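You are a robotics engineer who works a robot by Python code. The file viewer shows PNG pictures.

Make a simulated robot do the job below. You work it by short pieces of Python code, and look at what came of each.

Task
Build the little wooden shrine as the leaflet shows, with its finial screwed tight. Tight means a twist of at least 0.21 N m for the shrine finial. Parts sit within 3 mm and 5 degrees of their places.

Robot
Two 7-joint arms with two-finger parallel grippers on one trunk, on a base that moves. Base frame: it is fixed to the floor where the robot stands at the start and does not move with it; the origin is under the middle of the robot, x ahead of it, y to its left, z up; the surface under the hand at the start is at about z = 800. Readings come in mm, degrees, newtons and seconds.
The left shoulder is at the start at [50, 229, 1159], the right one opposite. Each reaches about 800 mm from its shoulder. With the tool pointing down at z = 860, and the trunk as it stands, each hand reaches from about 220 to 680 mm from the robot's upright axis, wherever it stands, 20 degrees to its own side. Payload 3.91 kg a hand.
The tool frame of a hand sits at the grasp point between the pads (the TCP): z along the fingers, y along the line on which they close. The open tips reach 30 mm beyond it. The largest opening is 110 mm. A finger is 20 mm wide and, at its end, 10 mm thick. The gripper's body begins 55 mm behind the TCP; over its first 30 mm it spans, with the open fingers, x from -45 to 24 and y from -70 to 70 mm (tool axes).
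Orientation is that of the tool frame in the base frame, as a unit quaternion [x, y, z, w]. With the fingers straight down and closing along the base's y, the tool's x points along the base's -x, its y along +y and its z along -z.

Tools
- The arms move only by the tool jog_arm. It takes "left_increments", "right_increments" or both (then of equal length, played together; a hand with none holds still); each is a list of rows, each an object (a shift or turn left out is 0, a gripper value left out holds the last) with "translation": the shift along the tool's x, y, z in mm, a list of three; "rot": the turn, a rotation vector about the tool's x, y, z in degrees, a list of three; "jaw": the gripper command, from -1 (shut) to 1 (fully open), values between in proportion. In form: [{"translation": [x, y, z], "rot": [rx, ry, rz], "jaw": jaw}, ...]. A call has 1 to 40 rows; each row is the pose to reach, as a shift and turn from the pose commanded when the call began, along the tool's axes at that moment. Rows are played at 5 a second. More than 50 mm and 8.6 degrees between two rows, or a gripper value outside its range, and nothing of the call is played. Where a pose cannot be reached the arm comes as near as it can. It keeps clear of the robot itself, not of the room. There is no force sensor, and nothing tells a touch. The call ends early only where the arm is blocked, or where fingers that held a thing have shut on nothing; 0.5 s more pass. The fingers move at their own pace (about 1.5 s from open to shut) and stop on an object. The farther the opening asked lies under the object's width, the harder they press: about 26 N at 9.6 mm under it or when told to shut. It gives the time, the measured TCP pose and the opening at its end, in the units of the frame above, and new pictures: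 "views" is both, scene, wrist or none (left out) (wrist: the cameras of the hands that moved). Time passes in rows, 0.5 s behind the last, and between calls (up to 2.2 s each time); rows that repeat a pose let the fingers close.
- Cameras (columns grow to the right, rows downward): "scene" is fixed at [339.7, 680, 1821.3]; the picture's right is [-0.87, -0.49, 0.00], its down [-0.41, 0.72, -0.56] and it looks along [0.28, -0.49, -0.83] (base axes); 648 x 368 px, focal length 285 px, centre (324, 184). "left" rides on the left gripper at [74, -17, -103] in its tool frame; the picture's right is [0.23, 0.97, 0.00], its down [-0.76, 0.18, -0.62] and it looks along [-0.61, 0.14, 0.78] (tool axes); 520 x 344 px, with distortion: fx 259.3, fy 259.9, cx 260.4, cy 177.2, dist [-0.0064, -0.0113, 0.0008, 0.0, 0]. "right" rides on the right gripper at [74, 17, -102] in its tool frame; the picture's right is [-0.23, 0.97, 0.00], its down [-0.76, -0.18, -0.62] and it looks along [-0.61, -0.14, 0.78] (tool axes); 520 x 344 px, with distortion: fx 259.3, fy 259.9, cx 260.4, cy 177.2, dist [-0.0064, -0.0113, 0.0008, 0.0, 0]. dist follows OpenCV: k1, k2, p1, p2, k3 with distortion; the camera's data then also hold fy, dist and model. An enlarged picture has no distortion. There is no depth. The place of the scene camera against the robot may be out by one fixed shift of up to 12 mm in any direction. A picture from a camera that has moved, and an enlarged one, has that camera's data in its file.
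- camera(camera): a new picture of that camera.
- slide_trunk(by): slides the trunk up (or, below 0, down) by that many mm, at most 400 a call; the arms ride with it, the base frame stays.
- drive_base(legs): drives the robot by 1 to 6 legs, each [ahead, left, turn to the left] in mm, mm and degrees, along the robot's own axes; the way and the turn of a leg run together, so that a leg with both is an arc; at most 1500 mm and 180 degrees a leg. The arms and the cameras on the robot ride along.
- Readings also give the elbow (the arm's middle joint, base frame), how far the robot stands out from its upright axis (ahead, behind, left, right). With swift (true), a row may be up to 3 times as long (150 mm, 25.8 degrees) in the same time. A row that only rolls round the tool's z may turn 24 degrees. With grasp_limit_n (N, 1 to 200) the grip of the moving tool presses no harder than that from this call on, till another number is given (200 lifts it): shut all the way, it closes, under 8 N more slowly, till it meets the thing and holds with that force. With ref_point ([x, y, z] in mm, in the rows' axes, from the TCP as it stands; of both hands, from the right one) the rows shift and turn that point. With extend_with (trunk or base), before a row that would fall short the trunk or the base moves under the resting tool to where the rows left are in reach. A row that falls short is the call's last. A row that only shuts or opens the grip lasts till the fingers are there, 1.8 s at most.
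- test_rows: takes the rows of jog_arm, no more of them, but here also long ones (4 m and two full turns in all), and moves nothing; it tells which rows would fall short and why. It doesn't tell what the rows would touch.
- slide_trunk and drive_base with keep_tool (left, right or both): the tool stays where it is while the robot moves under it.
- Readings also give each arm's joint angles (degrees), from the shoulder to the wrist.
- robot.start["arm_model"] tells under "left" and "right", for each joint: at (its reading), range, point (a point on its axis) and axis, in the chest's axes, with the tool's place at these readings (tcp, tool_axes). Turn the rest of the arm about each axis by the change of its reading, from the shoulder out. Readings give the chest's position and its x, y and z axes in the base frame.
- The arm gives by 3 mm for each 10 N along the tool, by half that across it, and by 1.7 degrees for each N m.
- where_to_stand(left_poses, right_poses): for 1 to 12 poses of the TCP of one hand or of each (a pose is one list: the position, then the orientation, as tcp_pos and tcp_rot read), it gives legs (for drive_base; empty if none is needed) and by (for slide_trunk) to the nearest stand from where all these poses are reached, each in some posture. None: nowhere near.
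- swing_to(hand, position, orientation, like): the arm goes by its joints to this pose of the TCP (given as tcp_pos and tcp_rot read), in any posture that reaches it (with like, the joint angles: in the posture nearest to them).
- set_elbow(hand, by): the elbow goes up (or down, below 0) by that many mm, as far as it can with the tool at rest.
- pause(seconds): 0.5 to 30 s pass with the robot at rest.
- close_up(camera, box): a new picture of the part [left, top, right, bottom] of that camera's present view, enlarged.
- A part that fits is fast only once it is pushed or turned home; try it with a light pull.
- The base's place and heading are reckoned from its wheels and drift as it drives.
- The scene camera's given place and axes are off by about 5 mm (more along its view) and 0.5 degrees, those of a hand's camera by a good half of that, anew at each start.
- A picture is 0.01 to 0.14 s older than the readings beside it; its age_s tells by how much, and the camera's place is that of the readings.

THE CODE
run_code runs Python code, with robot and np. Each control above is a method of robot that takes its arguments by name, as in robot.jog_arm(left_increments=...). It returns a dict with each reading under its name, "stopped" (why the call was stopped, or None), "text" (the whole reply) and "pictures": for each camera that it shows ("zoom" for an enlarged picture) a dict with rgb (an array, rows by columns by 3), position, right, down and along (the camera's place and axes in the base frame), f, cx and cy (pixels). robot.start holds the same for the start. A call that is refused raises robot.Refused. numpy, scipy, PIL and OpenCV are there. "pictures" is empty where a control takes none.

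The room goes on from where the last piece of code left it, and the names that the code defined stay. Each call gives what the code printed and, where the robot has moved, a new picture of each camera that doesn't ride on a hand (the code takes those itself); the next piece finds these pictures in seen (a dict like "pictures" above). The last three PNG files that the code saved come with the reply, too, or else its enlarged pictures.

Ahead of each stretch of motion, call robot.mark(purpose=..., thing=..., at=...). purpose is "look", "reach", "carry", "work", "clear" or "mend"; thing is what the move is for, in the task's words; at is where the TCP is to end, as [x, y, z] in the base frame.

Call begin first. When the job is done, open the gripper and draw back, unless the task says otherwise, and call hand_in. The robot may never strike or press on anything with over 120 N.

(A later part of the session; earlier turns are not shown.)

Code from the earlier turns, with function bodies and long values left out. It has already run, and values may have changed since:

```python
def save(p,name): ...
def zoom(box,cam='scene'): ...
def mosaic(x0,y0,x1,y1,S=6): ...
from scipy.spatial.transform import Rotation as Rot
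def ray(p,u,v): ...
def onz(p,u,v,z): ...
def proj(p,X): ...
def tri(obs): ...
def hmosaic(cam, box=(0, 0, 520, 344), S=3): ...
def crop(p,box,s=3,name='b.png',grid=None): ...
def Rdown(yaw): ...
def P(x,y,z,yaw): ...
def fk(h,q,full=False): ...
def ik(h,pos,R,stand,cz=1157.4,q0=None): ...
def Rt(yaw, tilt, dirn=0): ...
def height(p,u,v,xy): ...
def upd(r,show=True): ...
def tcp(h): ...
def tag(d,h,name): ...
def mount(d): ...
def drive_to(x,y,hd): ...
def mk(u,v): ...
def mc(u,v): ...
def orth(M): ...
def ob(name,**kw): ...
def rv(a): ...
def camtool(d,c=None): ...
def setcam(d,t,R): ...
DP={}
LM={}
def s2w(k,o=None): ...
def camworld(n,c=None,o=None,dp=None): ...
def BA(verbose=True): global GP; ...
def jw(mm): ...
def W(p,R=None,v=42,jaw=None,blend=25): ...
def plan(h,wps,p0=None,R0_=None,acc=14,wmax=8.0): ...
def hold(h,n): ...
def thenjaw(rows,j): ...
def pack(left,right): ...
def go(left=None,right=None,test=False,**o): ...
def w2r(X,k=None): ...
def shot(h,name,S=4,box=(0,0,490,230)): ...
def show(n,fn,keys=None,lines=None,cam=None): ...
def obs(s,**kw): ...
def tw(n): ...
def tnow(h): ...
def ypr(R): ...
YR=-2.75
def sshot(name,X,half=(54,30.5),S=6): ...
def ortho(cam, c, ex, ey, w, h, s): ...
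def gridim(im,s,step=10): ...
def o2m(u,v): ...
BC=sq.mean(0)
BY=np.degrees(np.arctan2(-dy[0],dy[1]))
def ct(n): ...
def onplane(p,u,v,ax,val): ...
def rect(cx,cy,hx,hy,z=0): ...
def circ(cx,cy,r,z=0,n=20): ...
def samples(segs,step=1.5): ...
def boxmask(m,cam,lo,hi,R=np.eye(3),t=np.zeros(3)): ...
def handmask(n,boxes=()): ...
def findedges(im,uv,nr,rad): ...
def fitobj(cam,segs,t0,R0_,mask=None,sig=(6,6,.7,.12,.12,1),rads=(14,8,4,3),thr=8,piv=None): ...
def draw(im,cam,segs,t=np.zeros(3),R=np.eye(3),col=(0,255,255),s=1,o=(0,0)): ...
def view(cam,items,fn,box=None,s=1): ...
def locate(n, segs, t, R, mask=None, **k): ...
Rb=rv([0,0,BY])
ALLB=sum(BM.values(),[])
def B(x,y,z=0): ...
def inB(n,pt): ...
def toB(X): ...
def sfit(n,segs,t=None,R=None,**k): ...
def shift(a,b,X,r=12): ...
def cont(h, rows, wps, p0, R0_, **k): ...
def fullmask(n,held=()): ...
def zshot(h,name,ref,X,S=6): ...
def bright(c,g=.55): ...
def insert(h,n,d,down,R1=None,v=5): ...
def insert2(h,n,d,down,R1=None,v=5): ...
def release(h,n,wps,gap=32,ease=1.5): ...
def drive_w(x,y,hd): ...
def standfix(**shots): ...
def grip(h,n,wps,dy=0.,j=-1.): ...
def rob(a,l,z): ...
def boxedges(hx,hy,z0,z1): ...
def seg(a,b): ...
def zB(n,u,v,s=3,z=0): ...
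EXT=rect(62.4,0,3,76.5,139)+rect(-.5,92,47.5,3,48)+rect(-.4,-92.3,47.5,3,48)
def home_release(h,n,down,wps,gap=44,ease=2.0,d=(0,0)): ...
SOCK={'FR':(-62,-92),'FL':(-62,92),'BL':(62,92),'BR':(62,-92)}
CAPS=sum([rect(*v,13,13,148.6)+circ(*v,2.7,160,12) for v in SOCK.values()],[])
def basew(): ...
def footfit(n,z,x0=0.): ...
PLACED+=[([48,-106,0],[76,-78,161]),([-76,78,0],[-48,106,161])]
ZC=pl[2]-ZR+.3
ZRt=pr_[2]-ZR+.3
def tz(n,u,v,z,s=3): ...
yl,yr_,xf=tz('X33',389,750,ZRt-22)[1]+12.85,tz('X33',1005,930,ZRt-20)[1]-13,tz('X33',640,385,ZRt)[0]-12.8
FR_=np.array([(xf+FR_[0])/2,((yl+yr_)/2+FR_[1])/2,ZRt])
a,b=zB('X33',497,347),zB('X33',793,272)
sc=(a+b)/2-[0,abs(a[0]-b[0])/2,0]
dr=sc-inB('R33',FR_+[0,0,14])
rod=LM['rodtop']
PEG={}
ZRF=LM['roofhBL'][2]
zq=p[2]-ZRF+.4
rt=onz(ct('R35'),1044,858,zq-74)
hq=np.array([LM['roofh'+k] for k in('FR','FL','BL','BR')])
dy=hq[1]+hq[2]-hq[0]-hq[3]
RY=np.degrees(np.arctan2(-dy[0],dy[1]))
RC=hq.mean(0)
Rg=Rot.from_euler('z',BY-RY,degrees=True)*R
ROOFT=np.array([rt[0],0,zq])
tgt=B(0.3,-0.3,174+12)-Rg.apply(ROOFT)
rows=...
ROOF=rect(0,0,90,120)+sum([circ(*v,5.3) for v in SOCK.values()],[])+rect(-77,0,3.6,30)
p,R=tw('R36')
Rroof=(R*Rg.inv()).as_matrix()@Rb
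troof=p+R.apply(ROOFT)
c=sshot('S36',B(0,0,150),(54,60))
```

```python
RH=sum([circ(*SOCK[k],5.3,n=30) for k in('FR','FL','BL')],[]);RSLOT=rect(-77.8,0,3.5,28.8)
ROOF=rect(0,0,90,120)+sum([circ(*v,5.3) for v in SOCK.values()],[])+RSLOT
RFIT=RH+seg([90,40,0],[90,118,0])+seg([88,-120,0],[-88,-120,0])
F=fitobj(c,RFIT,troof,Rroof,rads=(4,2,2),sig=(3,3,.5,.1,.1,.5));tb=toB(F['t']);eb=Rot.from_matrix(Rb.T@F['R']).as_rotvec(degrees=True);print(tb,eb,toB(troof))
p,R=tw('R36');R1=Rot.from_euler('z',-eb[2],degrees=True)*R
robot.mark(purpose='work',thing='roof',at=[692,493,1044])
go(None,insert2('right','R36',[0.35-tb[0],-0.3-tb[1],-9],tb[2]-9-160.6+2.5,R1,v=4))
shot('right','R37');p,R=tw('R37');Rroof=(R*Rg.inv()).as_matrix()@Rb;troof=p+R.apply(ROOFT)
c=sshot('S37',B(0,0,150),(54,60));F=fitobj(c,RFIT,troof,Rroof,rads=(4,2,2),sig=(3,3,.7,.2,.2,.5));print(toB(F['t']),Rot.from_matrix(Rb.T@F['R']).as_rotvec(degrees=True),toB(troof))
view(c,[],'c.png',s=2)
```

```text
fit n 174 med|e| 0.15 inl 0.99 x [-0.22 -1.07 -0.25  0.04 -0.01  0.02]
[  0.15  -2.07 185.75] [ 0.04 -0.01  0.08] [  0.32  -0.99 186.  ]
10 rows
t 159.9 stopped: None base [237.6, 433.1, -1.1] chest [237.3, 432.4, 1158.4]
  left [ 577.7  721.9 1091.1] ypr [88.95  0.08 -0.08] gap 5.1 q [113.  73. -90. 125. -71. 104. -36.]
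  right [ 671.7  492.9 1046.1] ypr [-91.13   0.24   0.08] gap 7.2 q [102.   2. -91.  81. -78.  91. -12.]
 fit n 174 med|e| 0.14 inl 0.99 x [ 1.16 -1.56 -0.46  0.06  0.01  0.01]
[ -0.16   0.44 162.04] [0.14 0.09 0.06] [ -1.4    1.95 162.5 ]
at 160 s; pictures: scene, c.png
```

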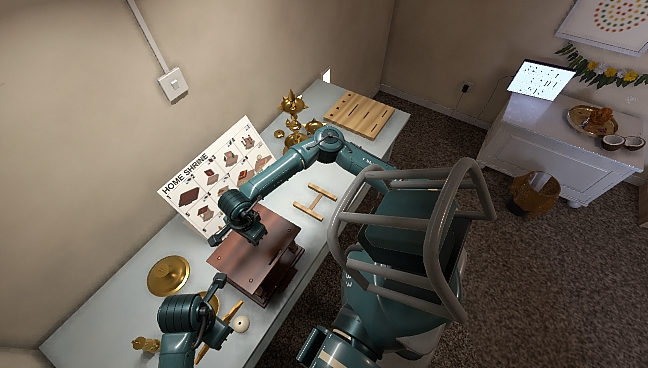

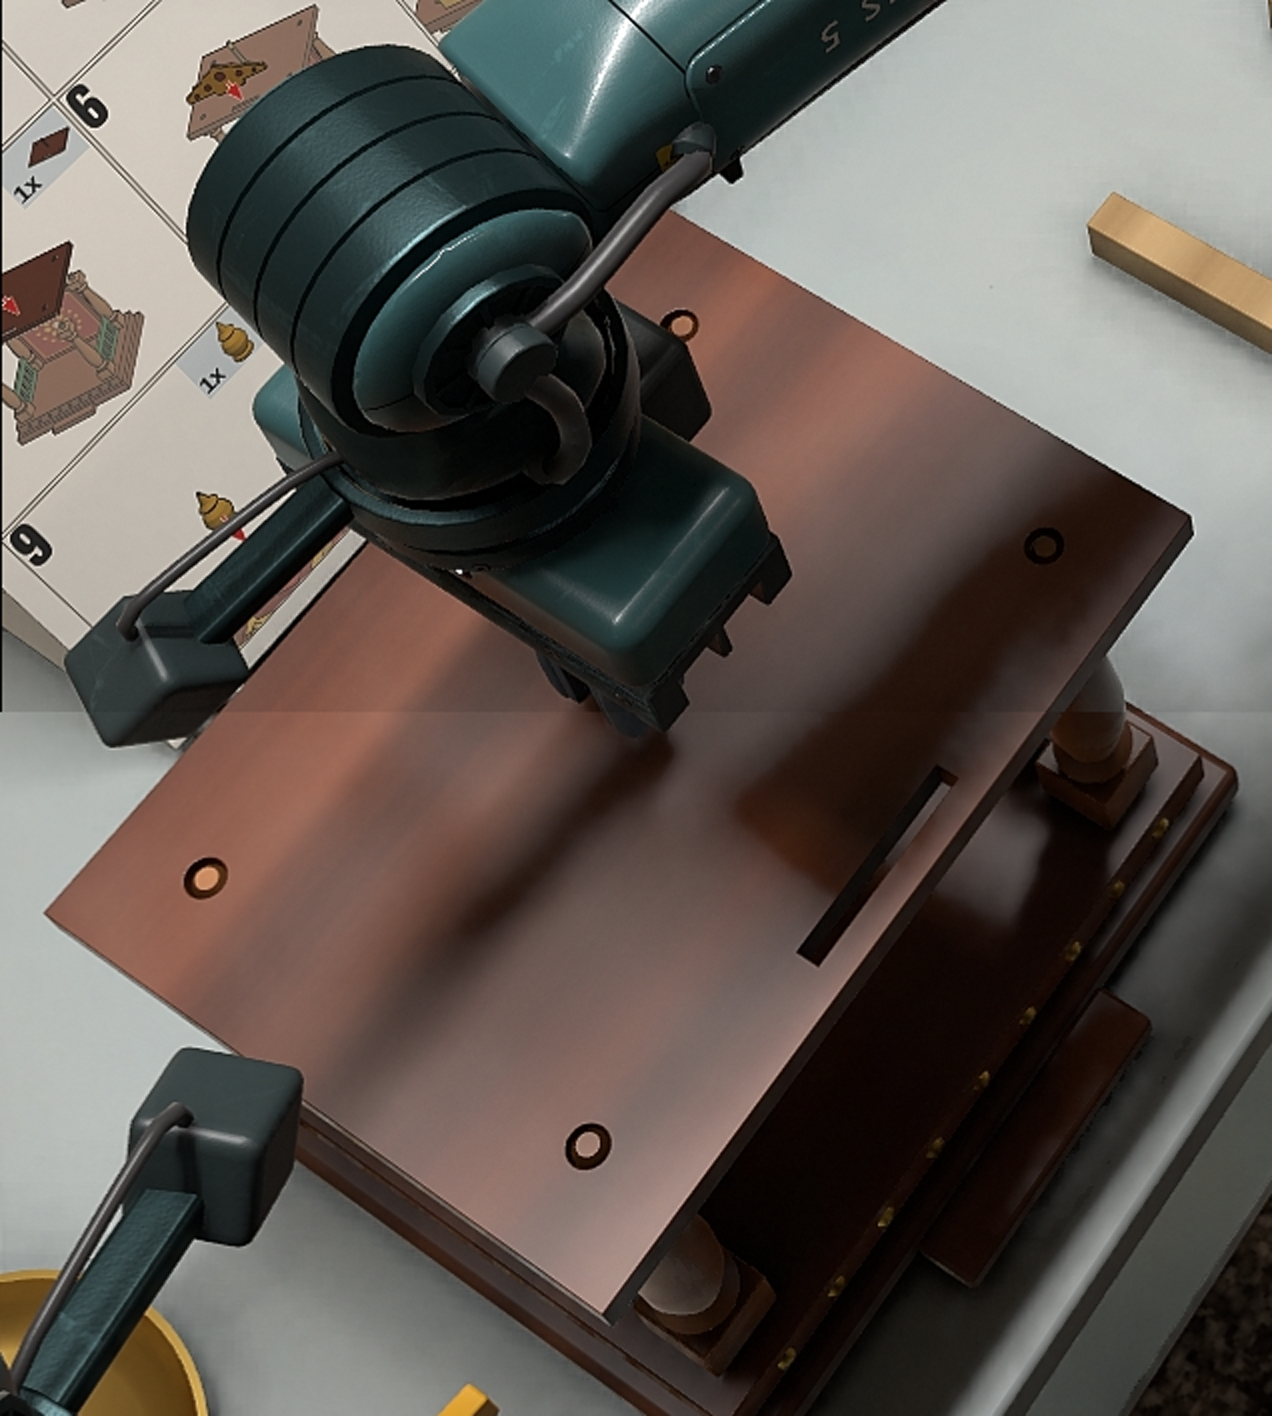

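```python
cR=camworld('R34');top=onz(cR,1633,552,ZRF);print('roof thickness',ZRF-height(cR,1616,531,top[:2])[2])
print({k:LM[k] for k in LM if k.startswith('tier')})
TC=LM['tierh'];e=LM['tiercBR']+LM['tiercBL']-LM['tiercFR']-LM['tiercFL'];TY=np.degrees(np.arctan2(e[1],e[0]));print(TY)
ZROOF=161.8
p,R=tw('R37');p=p+(F['t']-troof);DP['R37']=np.r_[F['t']-troof,0,0,0]
rR=release('right','R37',[W(p+[0,0,90],v=35,blend=18),W([675,200,1060],TY-90,jaw=jw(74),blend=60),W([TC[0],TC[1],935],blend=30),W([TC[0],TC[1],859+3],v=22)],gap=30,ease=3)
TENC=np.array([-0.85,-0.15,ZC+11])
RgL=Rdown(BY+90);tl=B(-77.8,0.3,ZROOF+5)-RgL.apply(TENC)
rL=hold('left',12)+plan('left',[W([tl[0],tl[1],1090],RgL,blend=18),W(tl,v=16)],*tw('L32'))
print(len(rL),len(rR));go(rL,rR,test=True)
robot.mark(purpose='carry',thing='crest (right hand lets go of the roof and reaches for the tier)',at=[float(x) for x in tl-[0,0,16]])
go(rL,rR)
shot('left','L38');shot('right','R38');DP['L38']=np.zeros(6)
TR=B(-0.1,0.3,ZROOF)
view(camworld('L38'),[(ROOF,TR,Rb)],'a.png');show('R38','b.png')
c=zshot('left','X38','L38',B(-75,-22,ZROOF));view(bright(c),[],'c.png',s=3)
```

```text
roof thickness 11.304590847579561
{'tierh': array([ 667.52, -125.3 ,  833.68]), 'tiercFR': array([ 628.07, -186.9 ,  810.12]), 'tiercBR': array([ 728.61, -164.26,  810.01]), 'tiercFL': array([605.93, -86.32, 810.07]), 'tiertBR': array([ 700.01, -146.35,  833.77]), 'tiertBL': array([688.26, -92.34, 833.75]), 'tiercBL': array([706.08, -64.27, 810.05]), 'tiertFR': array([ 646.36, -158.06,  833.73]), 'tiermBR': array([ 714.46, -155.65,  819.67]), 'tiermFR': array([ 636.99, -172.55,  819.7 ]), 'tiermFL': array([620.08, -95.67, 819.72])}
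12.554416416231572
23 26
26 rows: every row is in reach
26 rows
t 165.9 stopped: None base [237.6, 433.1, -1.1] chest [237.8, 432.7, 1158.5]
  left [ 594.1  491.1 1052.4] ypr [88.95  0.08 -0.08] gap 5.1 q [108.  30. -93. 116. -74.  89.  -4.]
  right [ 668.1 -125.9  860.8] ypr [-75.94  -0.09   0.07] gap 72.7 q [  79.   74.  -96.   72.  -88.   73. -107.]
at 166 s; pictures: scene, a.png, b.png, c.png
```

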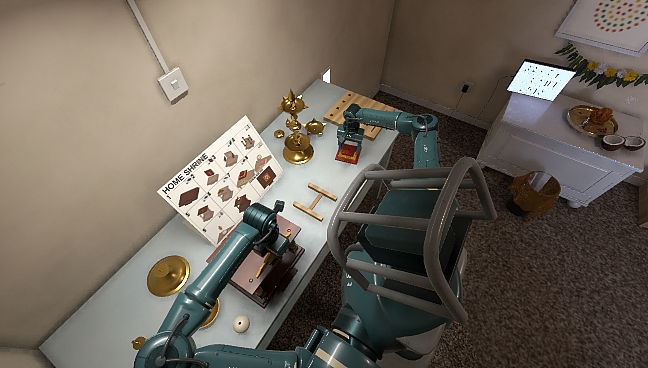

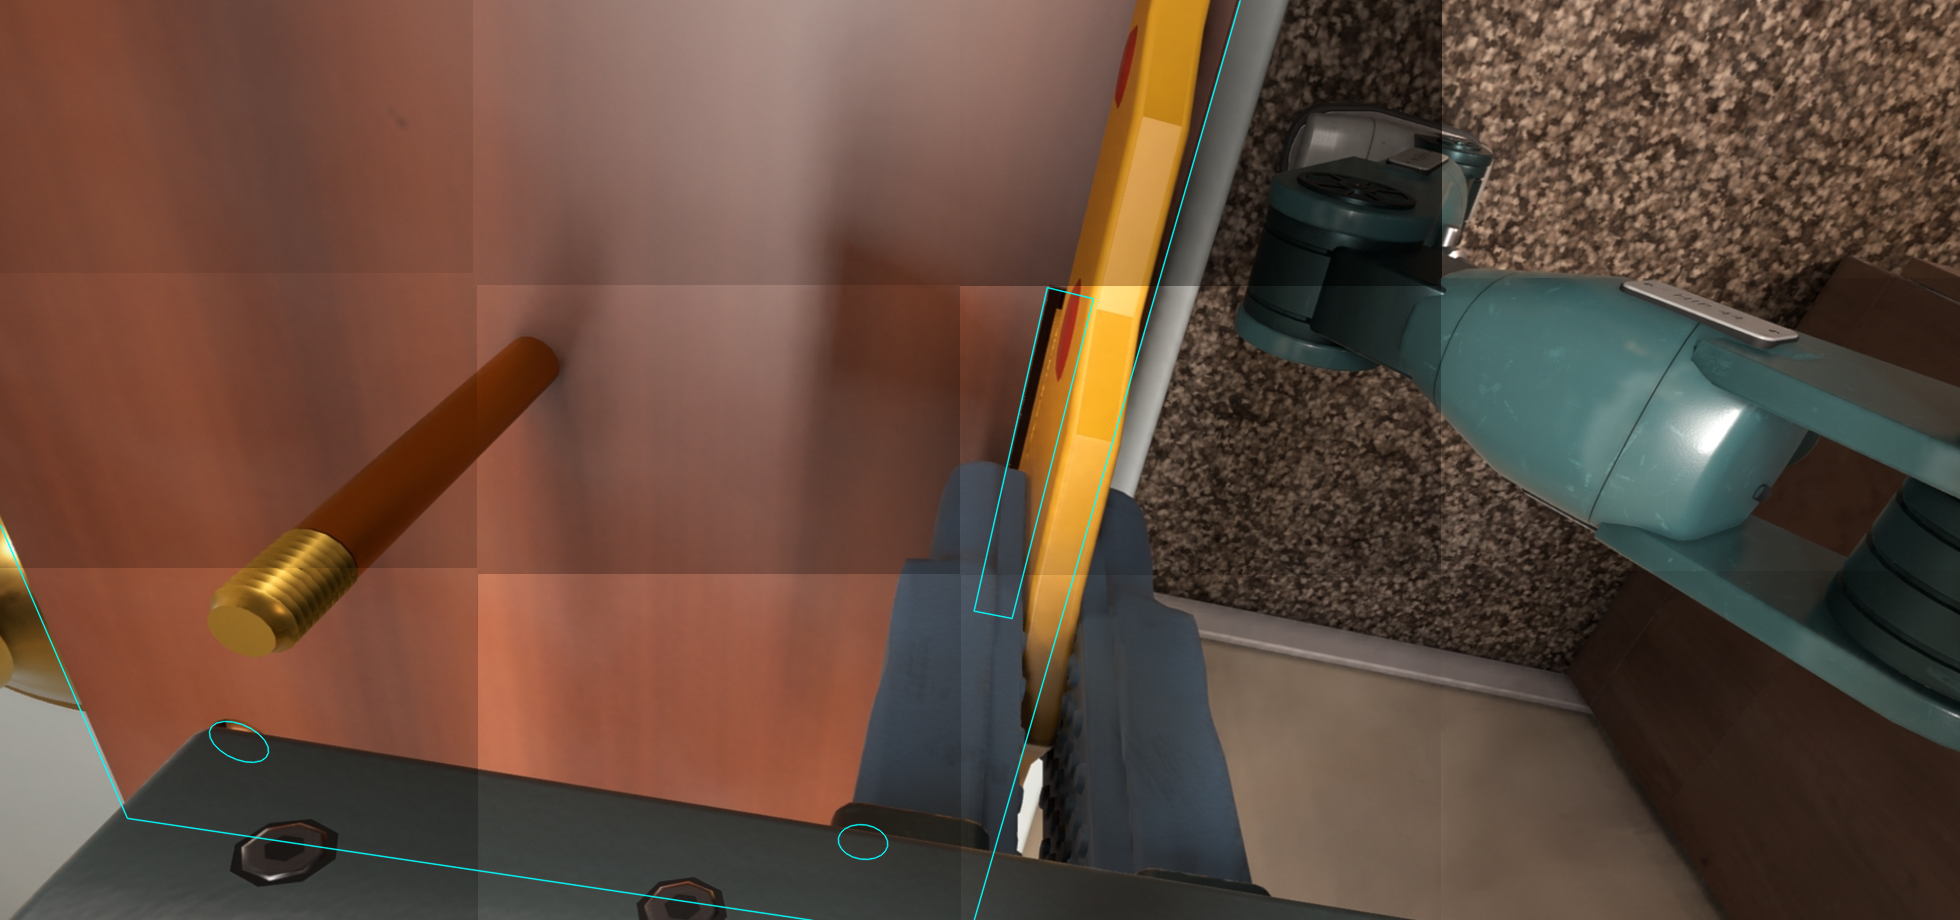

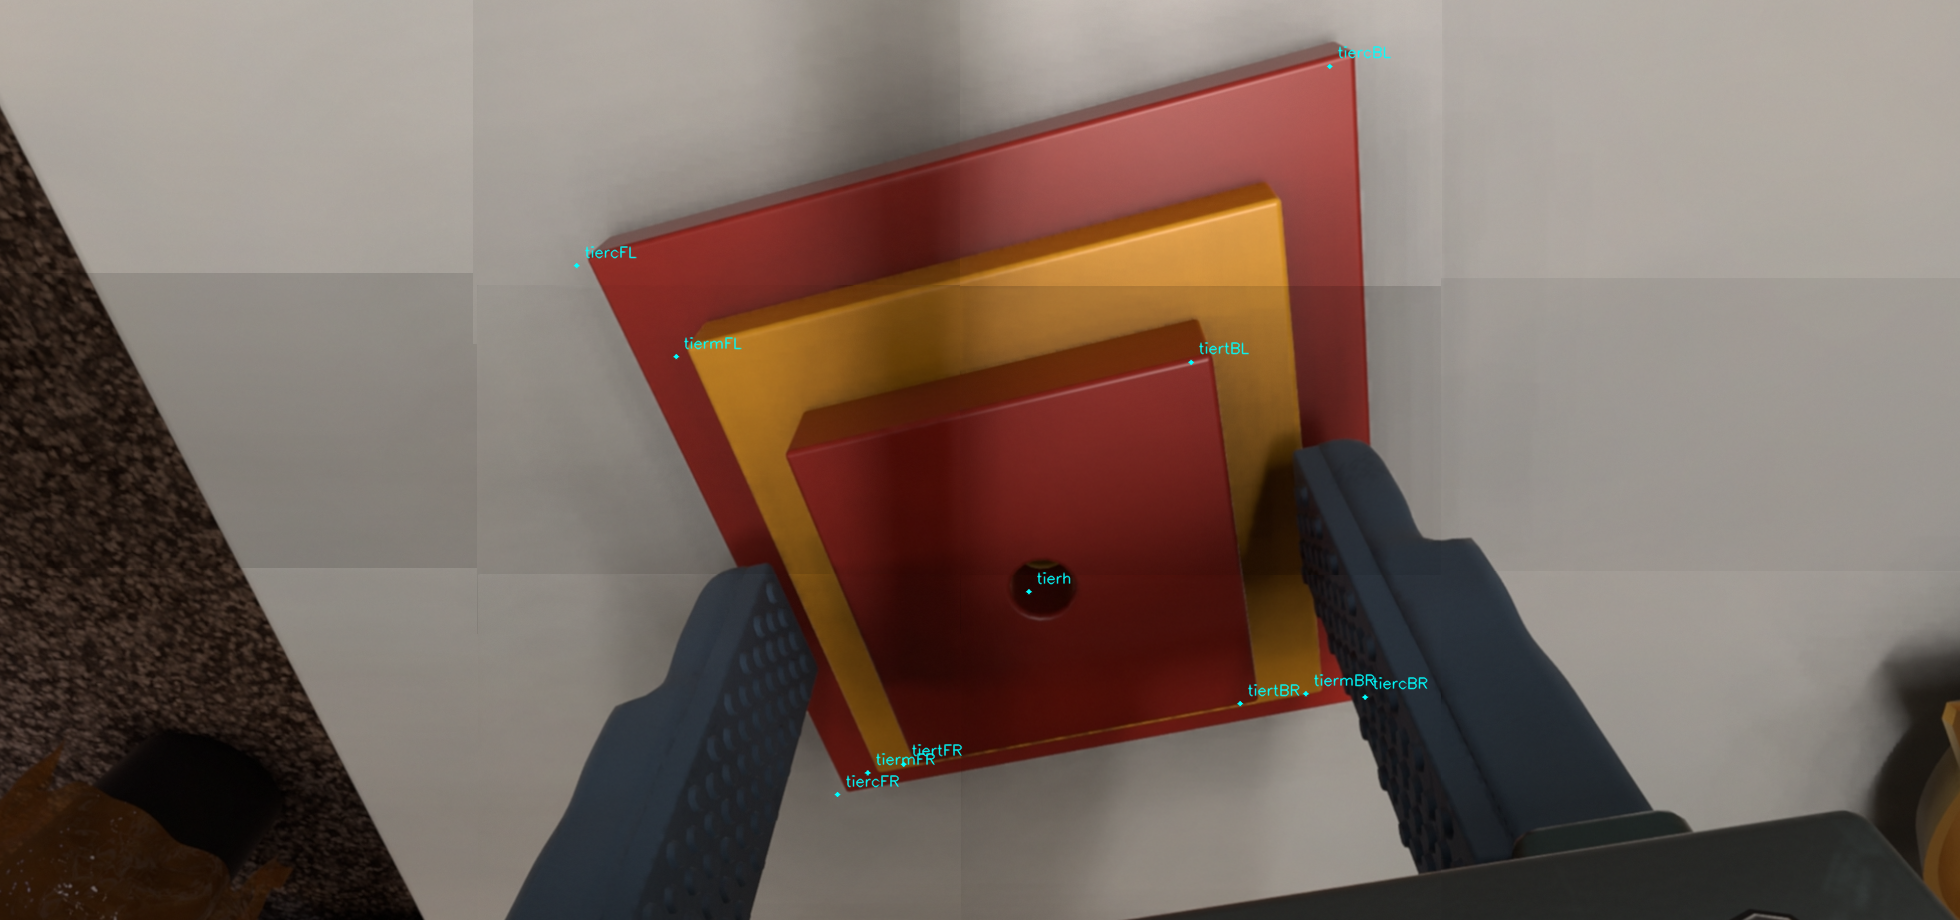

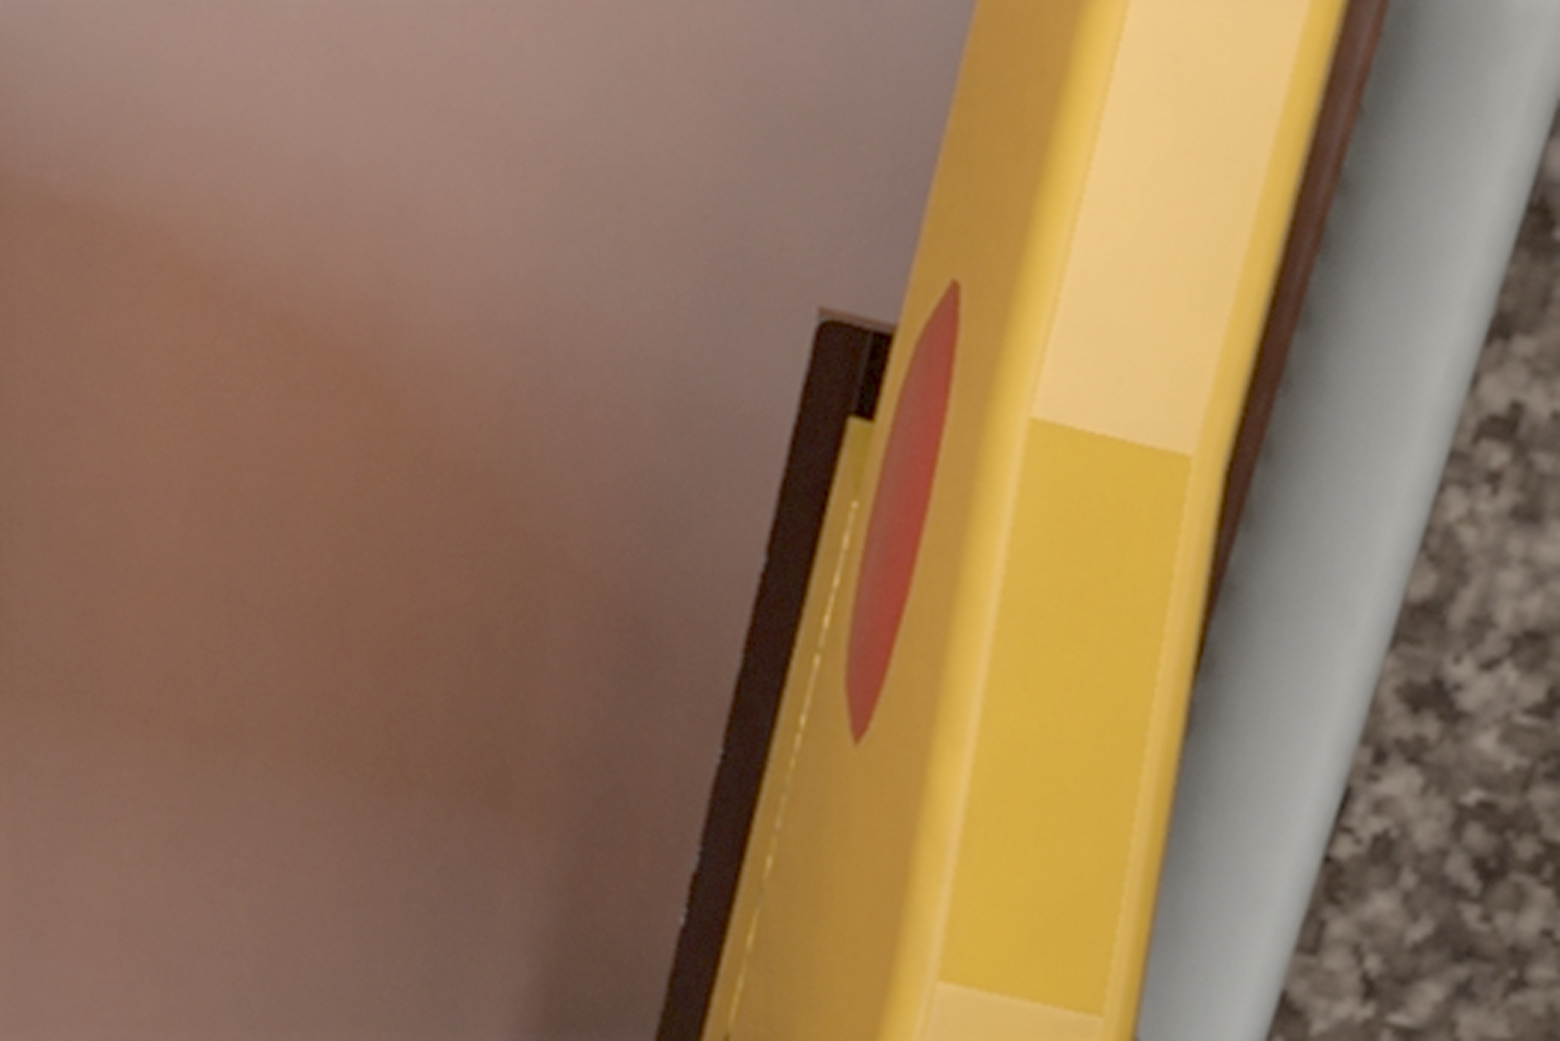

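```python
t1=tz('X38',858,498,ZC);print(t1,[(L,tz('X38',850,416,ZC+L)) for L in(8,9,10)],tz('X38',702,1040,ZC+9))
p,R=tw('L38');print(p)
for zz in(161,162): print(zz,zB('X38',823,318,z=zz),zB('X38',658,1040,z=zz))
print('tenon corner',inB('L38',tz('X38',850,416,ZC+9)),inB('L38',tz('X38',702,1040,ZC+9)))
TIER=rect(0,0,51.7,51.7,-24)+rect(0,0,39.7,39.7,-14)+rect(0,0,27.7,27.7,0)+circ(0,0,5.3,0,30)
F=locate('R38',TIER,TC,rv([0,0,TY]),handmask('R38'),rads=(22,10,5,3),sig=(6,6,2,.2,.2,1));view(camworld('R38'),[(TIER,TC,rv([0,0,TY]))],'b.png')
p,R=tw('R38');print(R.inv().apply(TC-p))
```

```text
[27.37 -3.02 38.71] [(8, array([27.28, -3.15, 46.71])), (9, array([26.98, -3.07, 47.71])), (10, array([26.69, -2.98, 48.71]))] [ 5.48 -3.1  47.71]
[ 612.54  495.81 1052.4 ]
161 [-74.94 -28.49 161.  ] [-74.93  -2.68 161.  ]
162 [-74.87 -28.76 162.  ] [-74.86  -3.12 162.  ]
tenon corner [-75.9  -27.92 168.74] [-75.85  -6.41 168.71]
 fit n 353 med|e| 0.7 inl 0.79 x [ 2.    0.9   0.85  0.22  0.21 -0.28]
 tool [ 666.79 -123.86  859.94] [-77.3   -0.35   0.22] DP [-2.07 -0.86 -0.86 -0.21 -0.21  0.28]
[-1.41  0.3  26.27]
at 166 s; pictures: b.png
```

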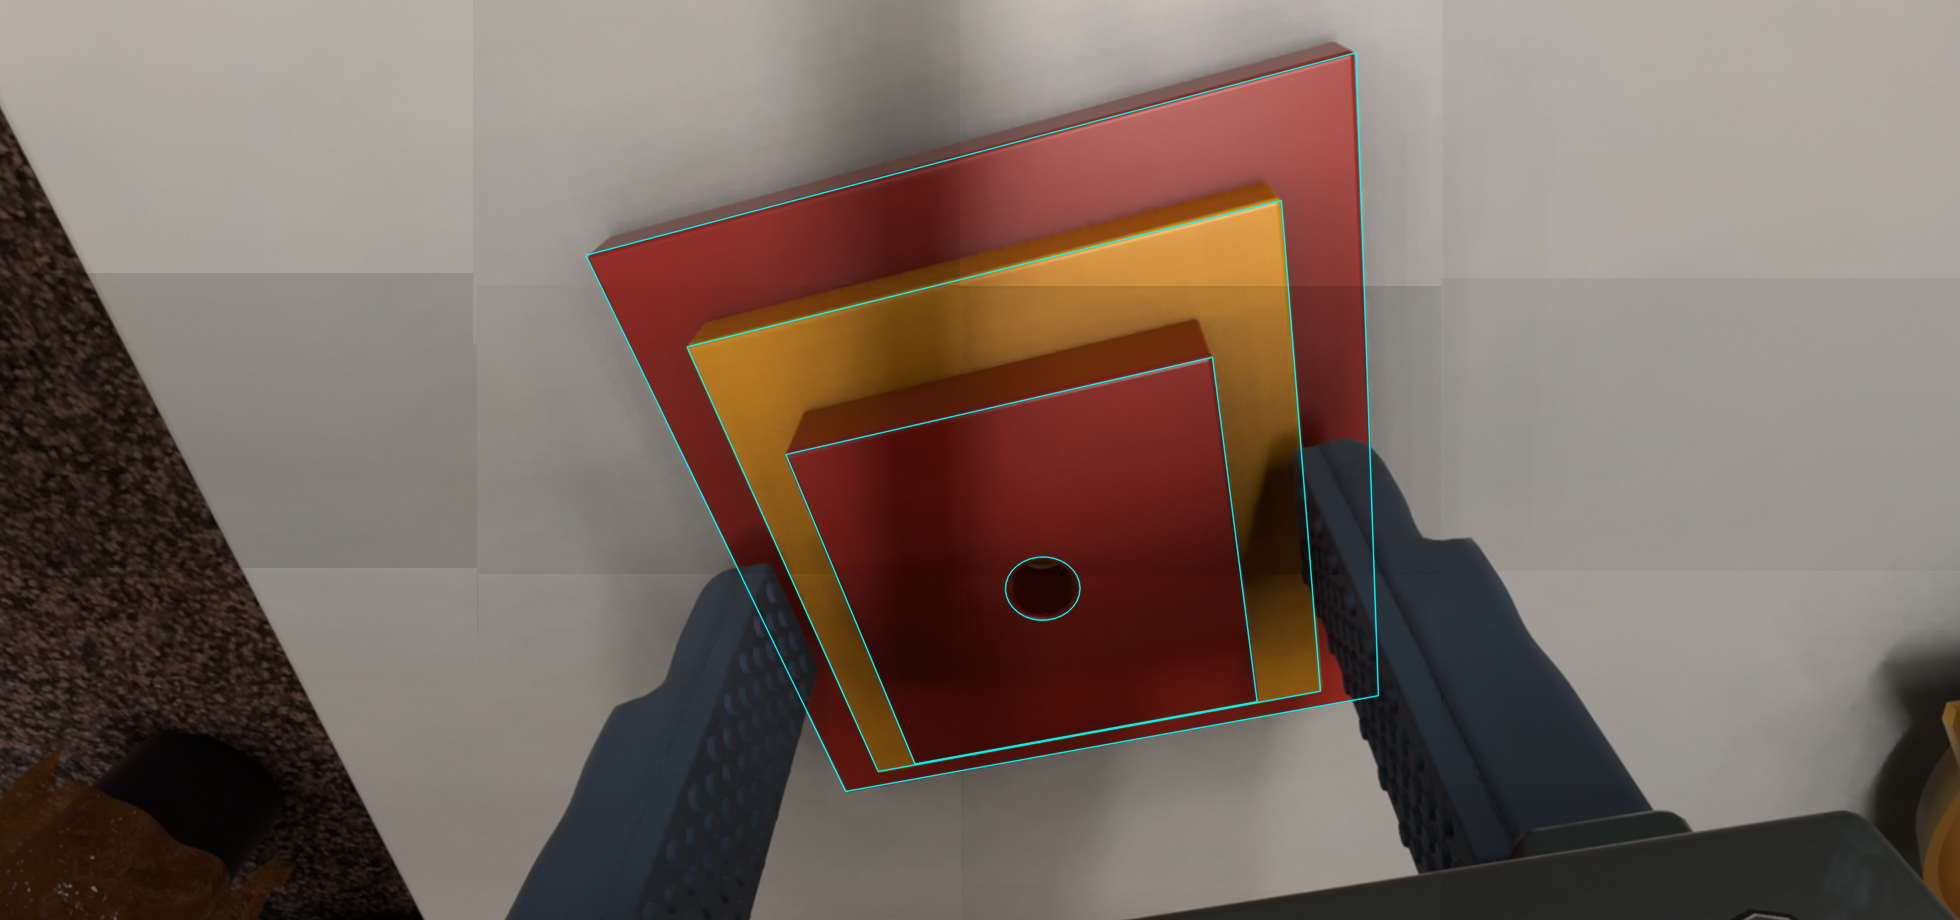

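```python
p,R=tw('R38')
rR=plan('right',[W(p+R.apply([-1.2,0.3,7.5]),v=5,jaw=jw(68))],p,R);rR=thenjaw(rR,-1)
rL=insert2('left','L38',[0.5,0.2,-5],11.2+3)
rR=hold('right',max(0,len(rL)+1-len(rR)))+rR
robot.mark(purpose='work',thing='crest',at=[613,496,1036])
go(rL,rR)
shot('left','L39');shot('right','R39');DP['L39']=np.zeros(6);DP['R39']=DP['R38'].copy()
view(camworld('L39'),[(ROOF,TR,Rb)],'a.png');print(inB('L39',[-.85,-.15,ZC]))
c=zshot('left','X39','L39',B(-75,-22,ZROOF));view(bright(c),[],'c.png',s=2)
RT0=(tw('R38')[1].inv().as_matrix()@rv([0,0,TY]))
FT=fitobj(ct('R39'),TIER,[-.2,0,18.8],RT0,handmask('R39'),rads=(14,6,3),sig=(3,3,3,.5,.5,.5));print(FT['t'],Rot.from_matrix(FT['R']).as_euler('ZYX',degrees=True))
```

```text
8 rows
t 168.4 stopped: None base [237.6, 433.1, -1.1] chest [237.5, 432.7, 1158.5]
  left [ 595.8  491.5 1036.4] ypr [89.03 -0.   -0.16] gap 5.1 q [106.  30. -94. 117. -76.  87.  -4.]
  right [ 666.7 -128.   854.1] ypr [-75.87  -0.04   0.32] gap 55.5 q [  78.   73.  -96.   71.  -88.   72. -108.]
[-77.07   0.42 161.7 ]
 fit n 287 med|e| 0.68 inl 0.82 x [-0.48  0.04  0.35  0.22 -0.06  0.04]
[-0.68  0.04 19.15] [  90.18   -0.45 -179.71]
at 168 s; pictures: scene, a.png, c.png
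```

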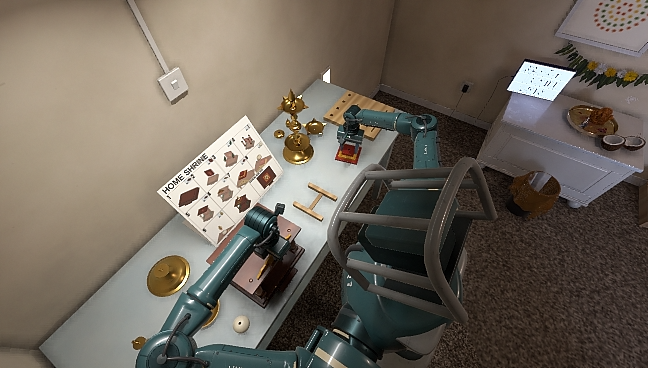

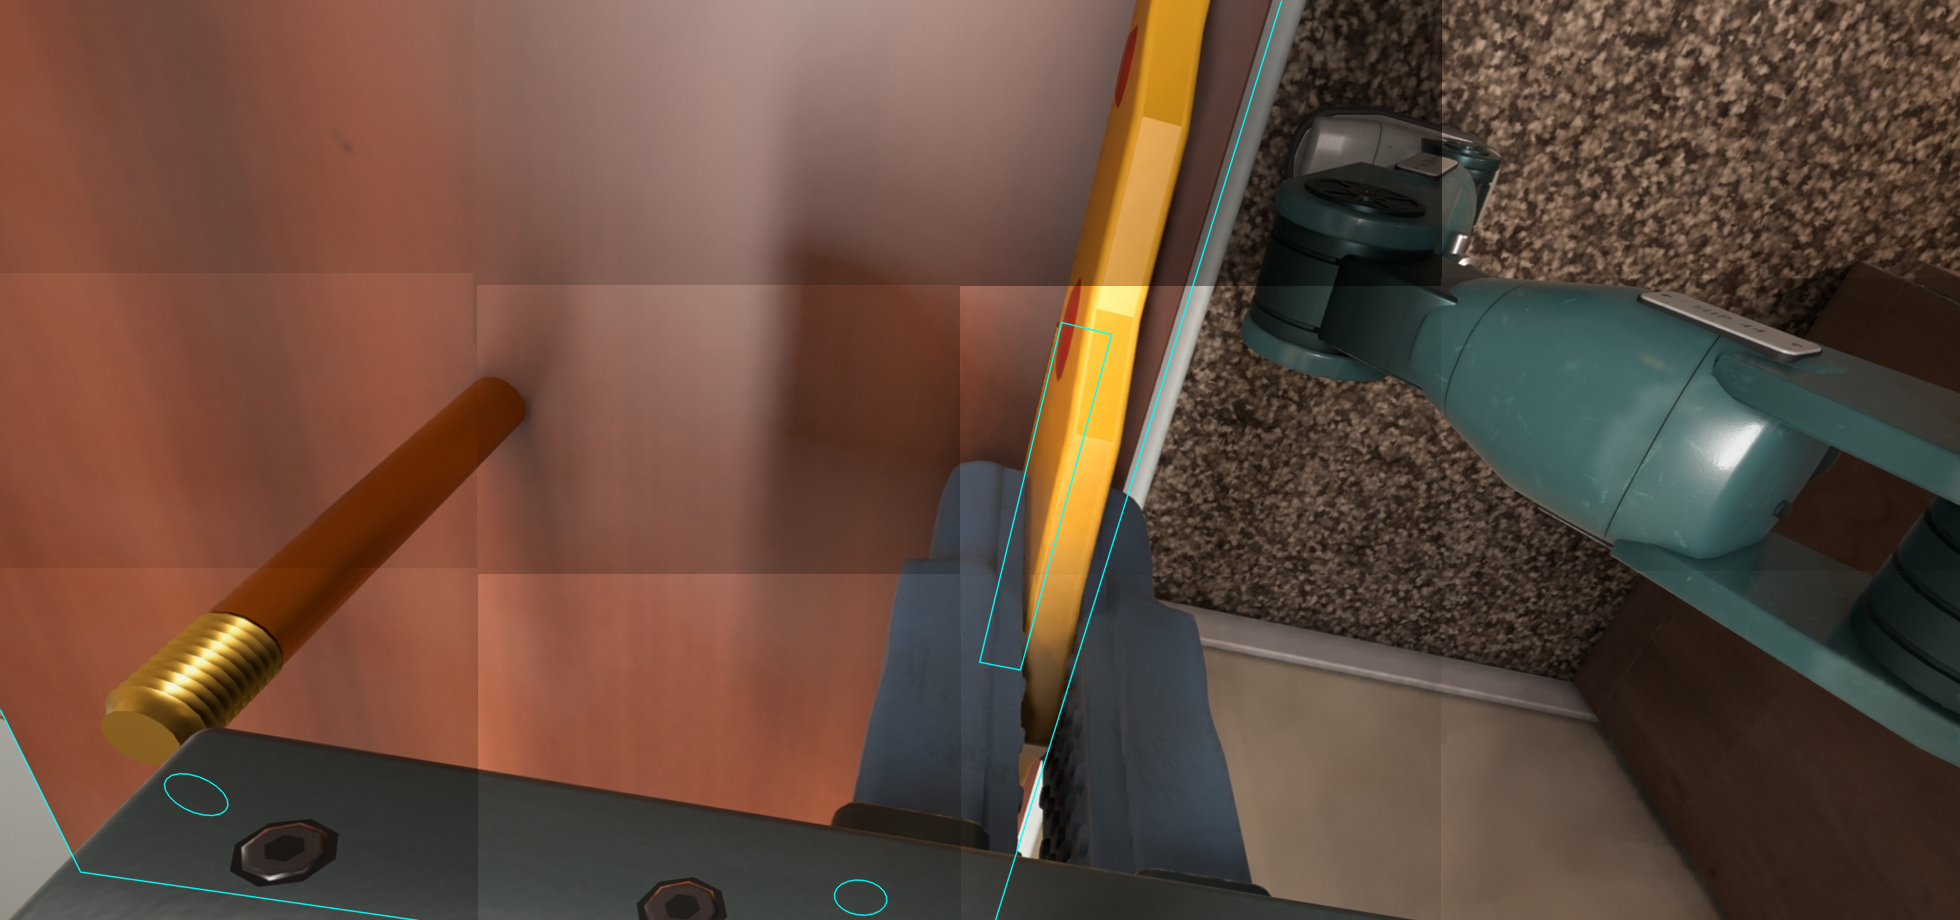

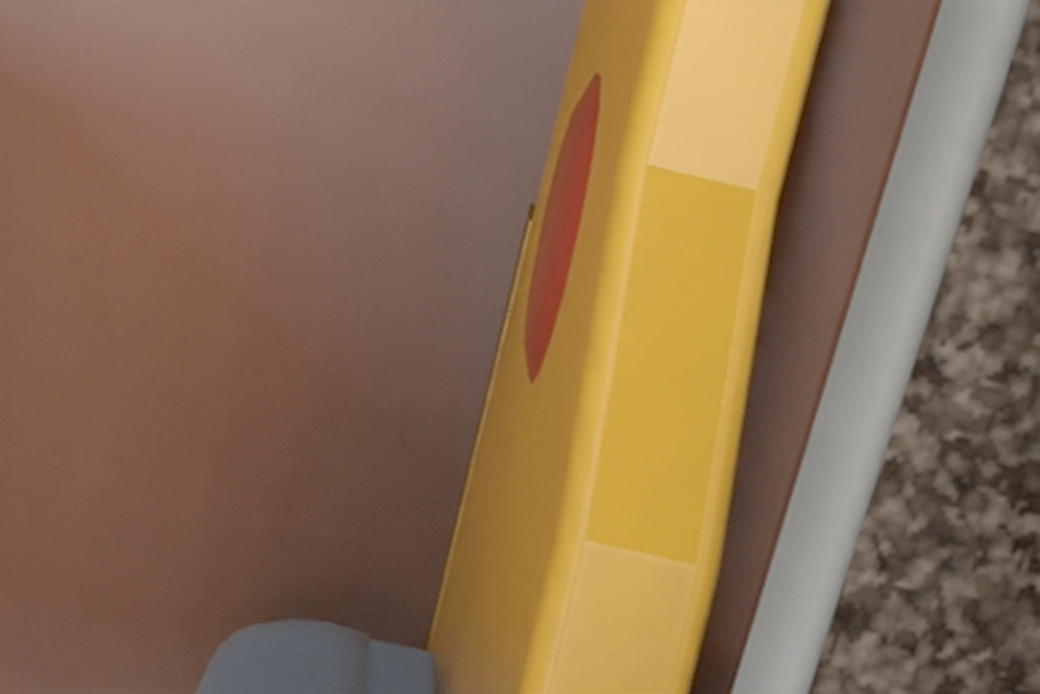

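```python
pl,_=tw('L39');DM=LM['domeh']
rL=release('left','L39',[W(pl+[0,0,75],v=35,blend=18),W([DM[0]-8,DM[1]+12,1085],BY+10,jaw=jw(70),blend=40),W([DM[0],DM[1]+4,920],BY,blend=20),W([DM[0],DM[1],841],v=24)],gap=30,ease=2)
pr_,R=tw('R39');Rg=Rot.from_matrix(Rb@FT['R'].T);TB=FT['t']+FT['R']@[0,0,-34];print(ypr(Rg),TB)
Rg=Rdown(ypr(Rg)[0]);tgt=B(-0.1,0.3,161.5+74+8)-Rg.apply(TB)
rR=hold('right',2)+plan('right',[W(pr_+[0,0,12],v=14,blend=0),W(pr_+[0,0,90],blend=45),W([682,280,1152],Rg,blend=50),W([tgt[0],tgt[1],1155],blend=14),W(tgt,v=16)],pr_,R)
print(len(rL),len(rR));go(rL,rR,test=True)
robot.mark(purpose='carry',thing='stepped tier (left hand lets go of the crest and reaches for the dome)',at=[float(x) for x in tgt-[0,0,82]])
go(rL,rR)
shot('left','L40');shot('right','R40');DP['R40']=np.zeros(6)
show('L40','a.png');p,R=tw('R40')
view(camworld('R40'),[(ROOF,TR,Rb),(TIER,p+R.apply(FT['t']),R.as_matrix()@FT['R'])],'b.png')
c=sshot('S40',B(0,0,190),(54,60));view(c,[(ROOF,TR,Rb),(TIER,p+R.apply(FT['t']),R.as_matrix()@FT['R'])],'c.png',s=2)
```

```text
[-92.46  -0.29   0.45] [-0.51 -0.22 53.15]
24 24
24 rows: every row is in reach
24 rows
t 174.0 stopped: None base [237.6, 433.1, -1.1] chest [236.8, 432.2, 1157.6]
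  left [620.5 688.4 839. ] ypr [-1.03  0.    0.23] gap 70.0 q [  76.   62.  -99.  117. -106.   74. -123.]
  right [ 680.1  492.1 1131.9] ypr [-90.97   0.16  -0.49] gap 55.5 q [111.   0. -88.  72. -70.  98. -17.]
at 174 s; pictures: scene, a.png, b.png, c.png
```

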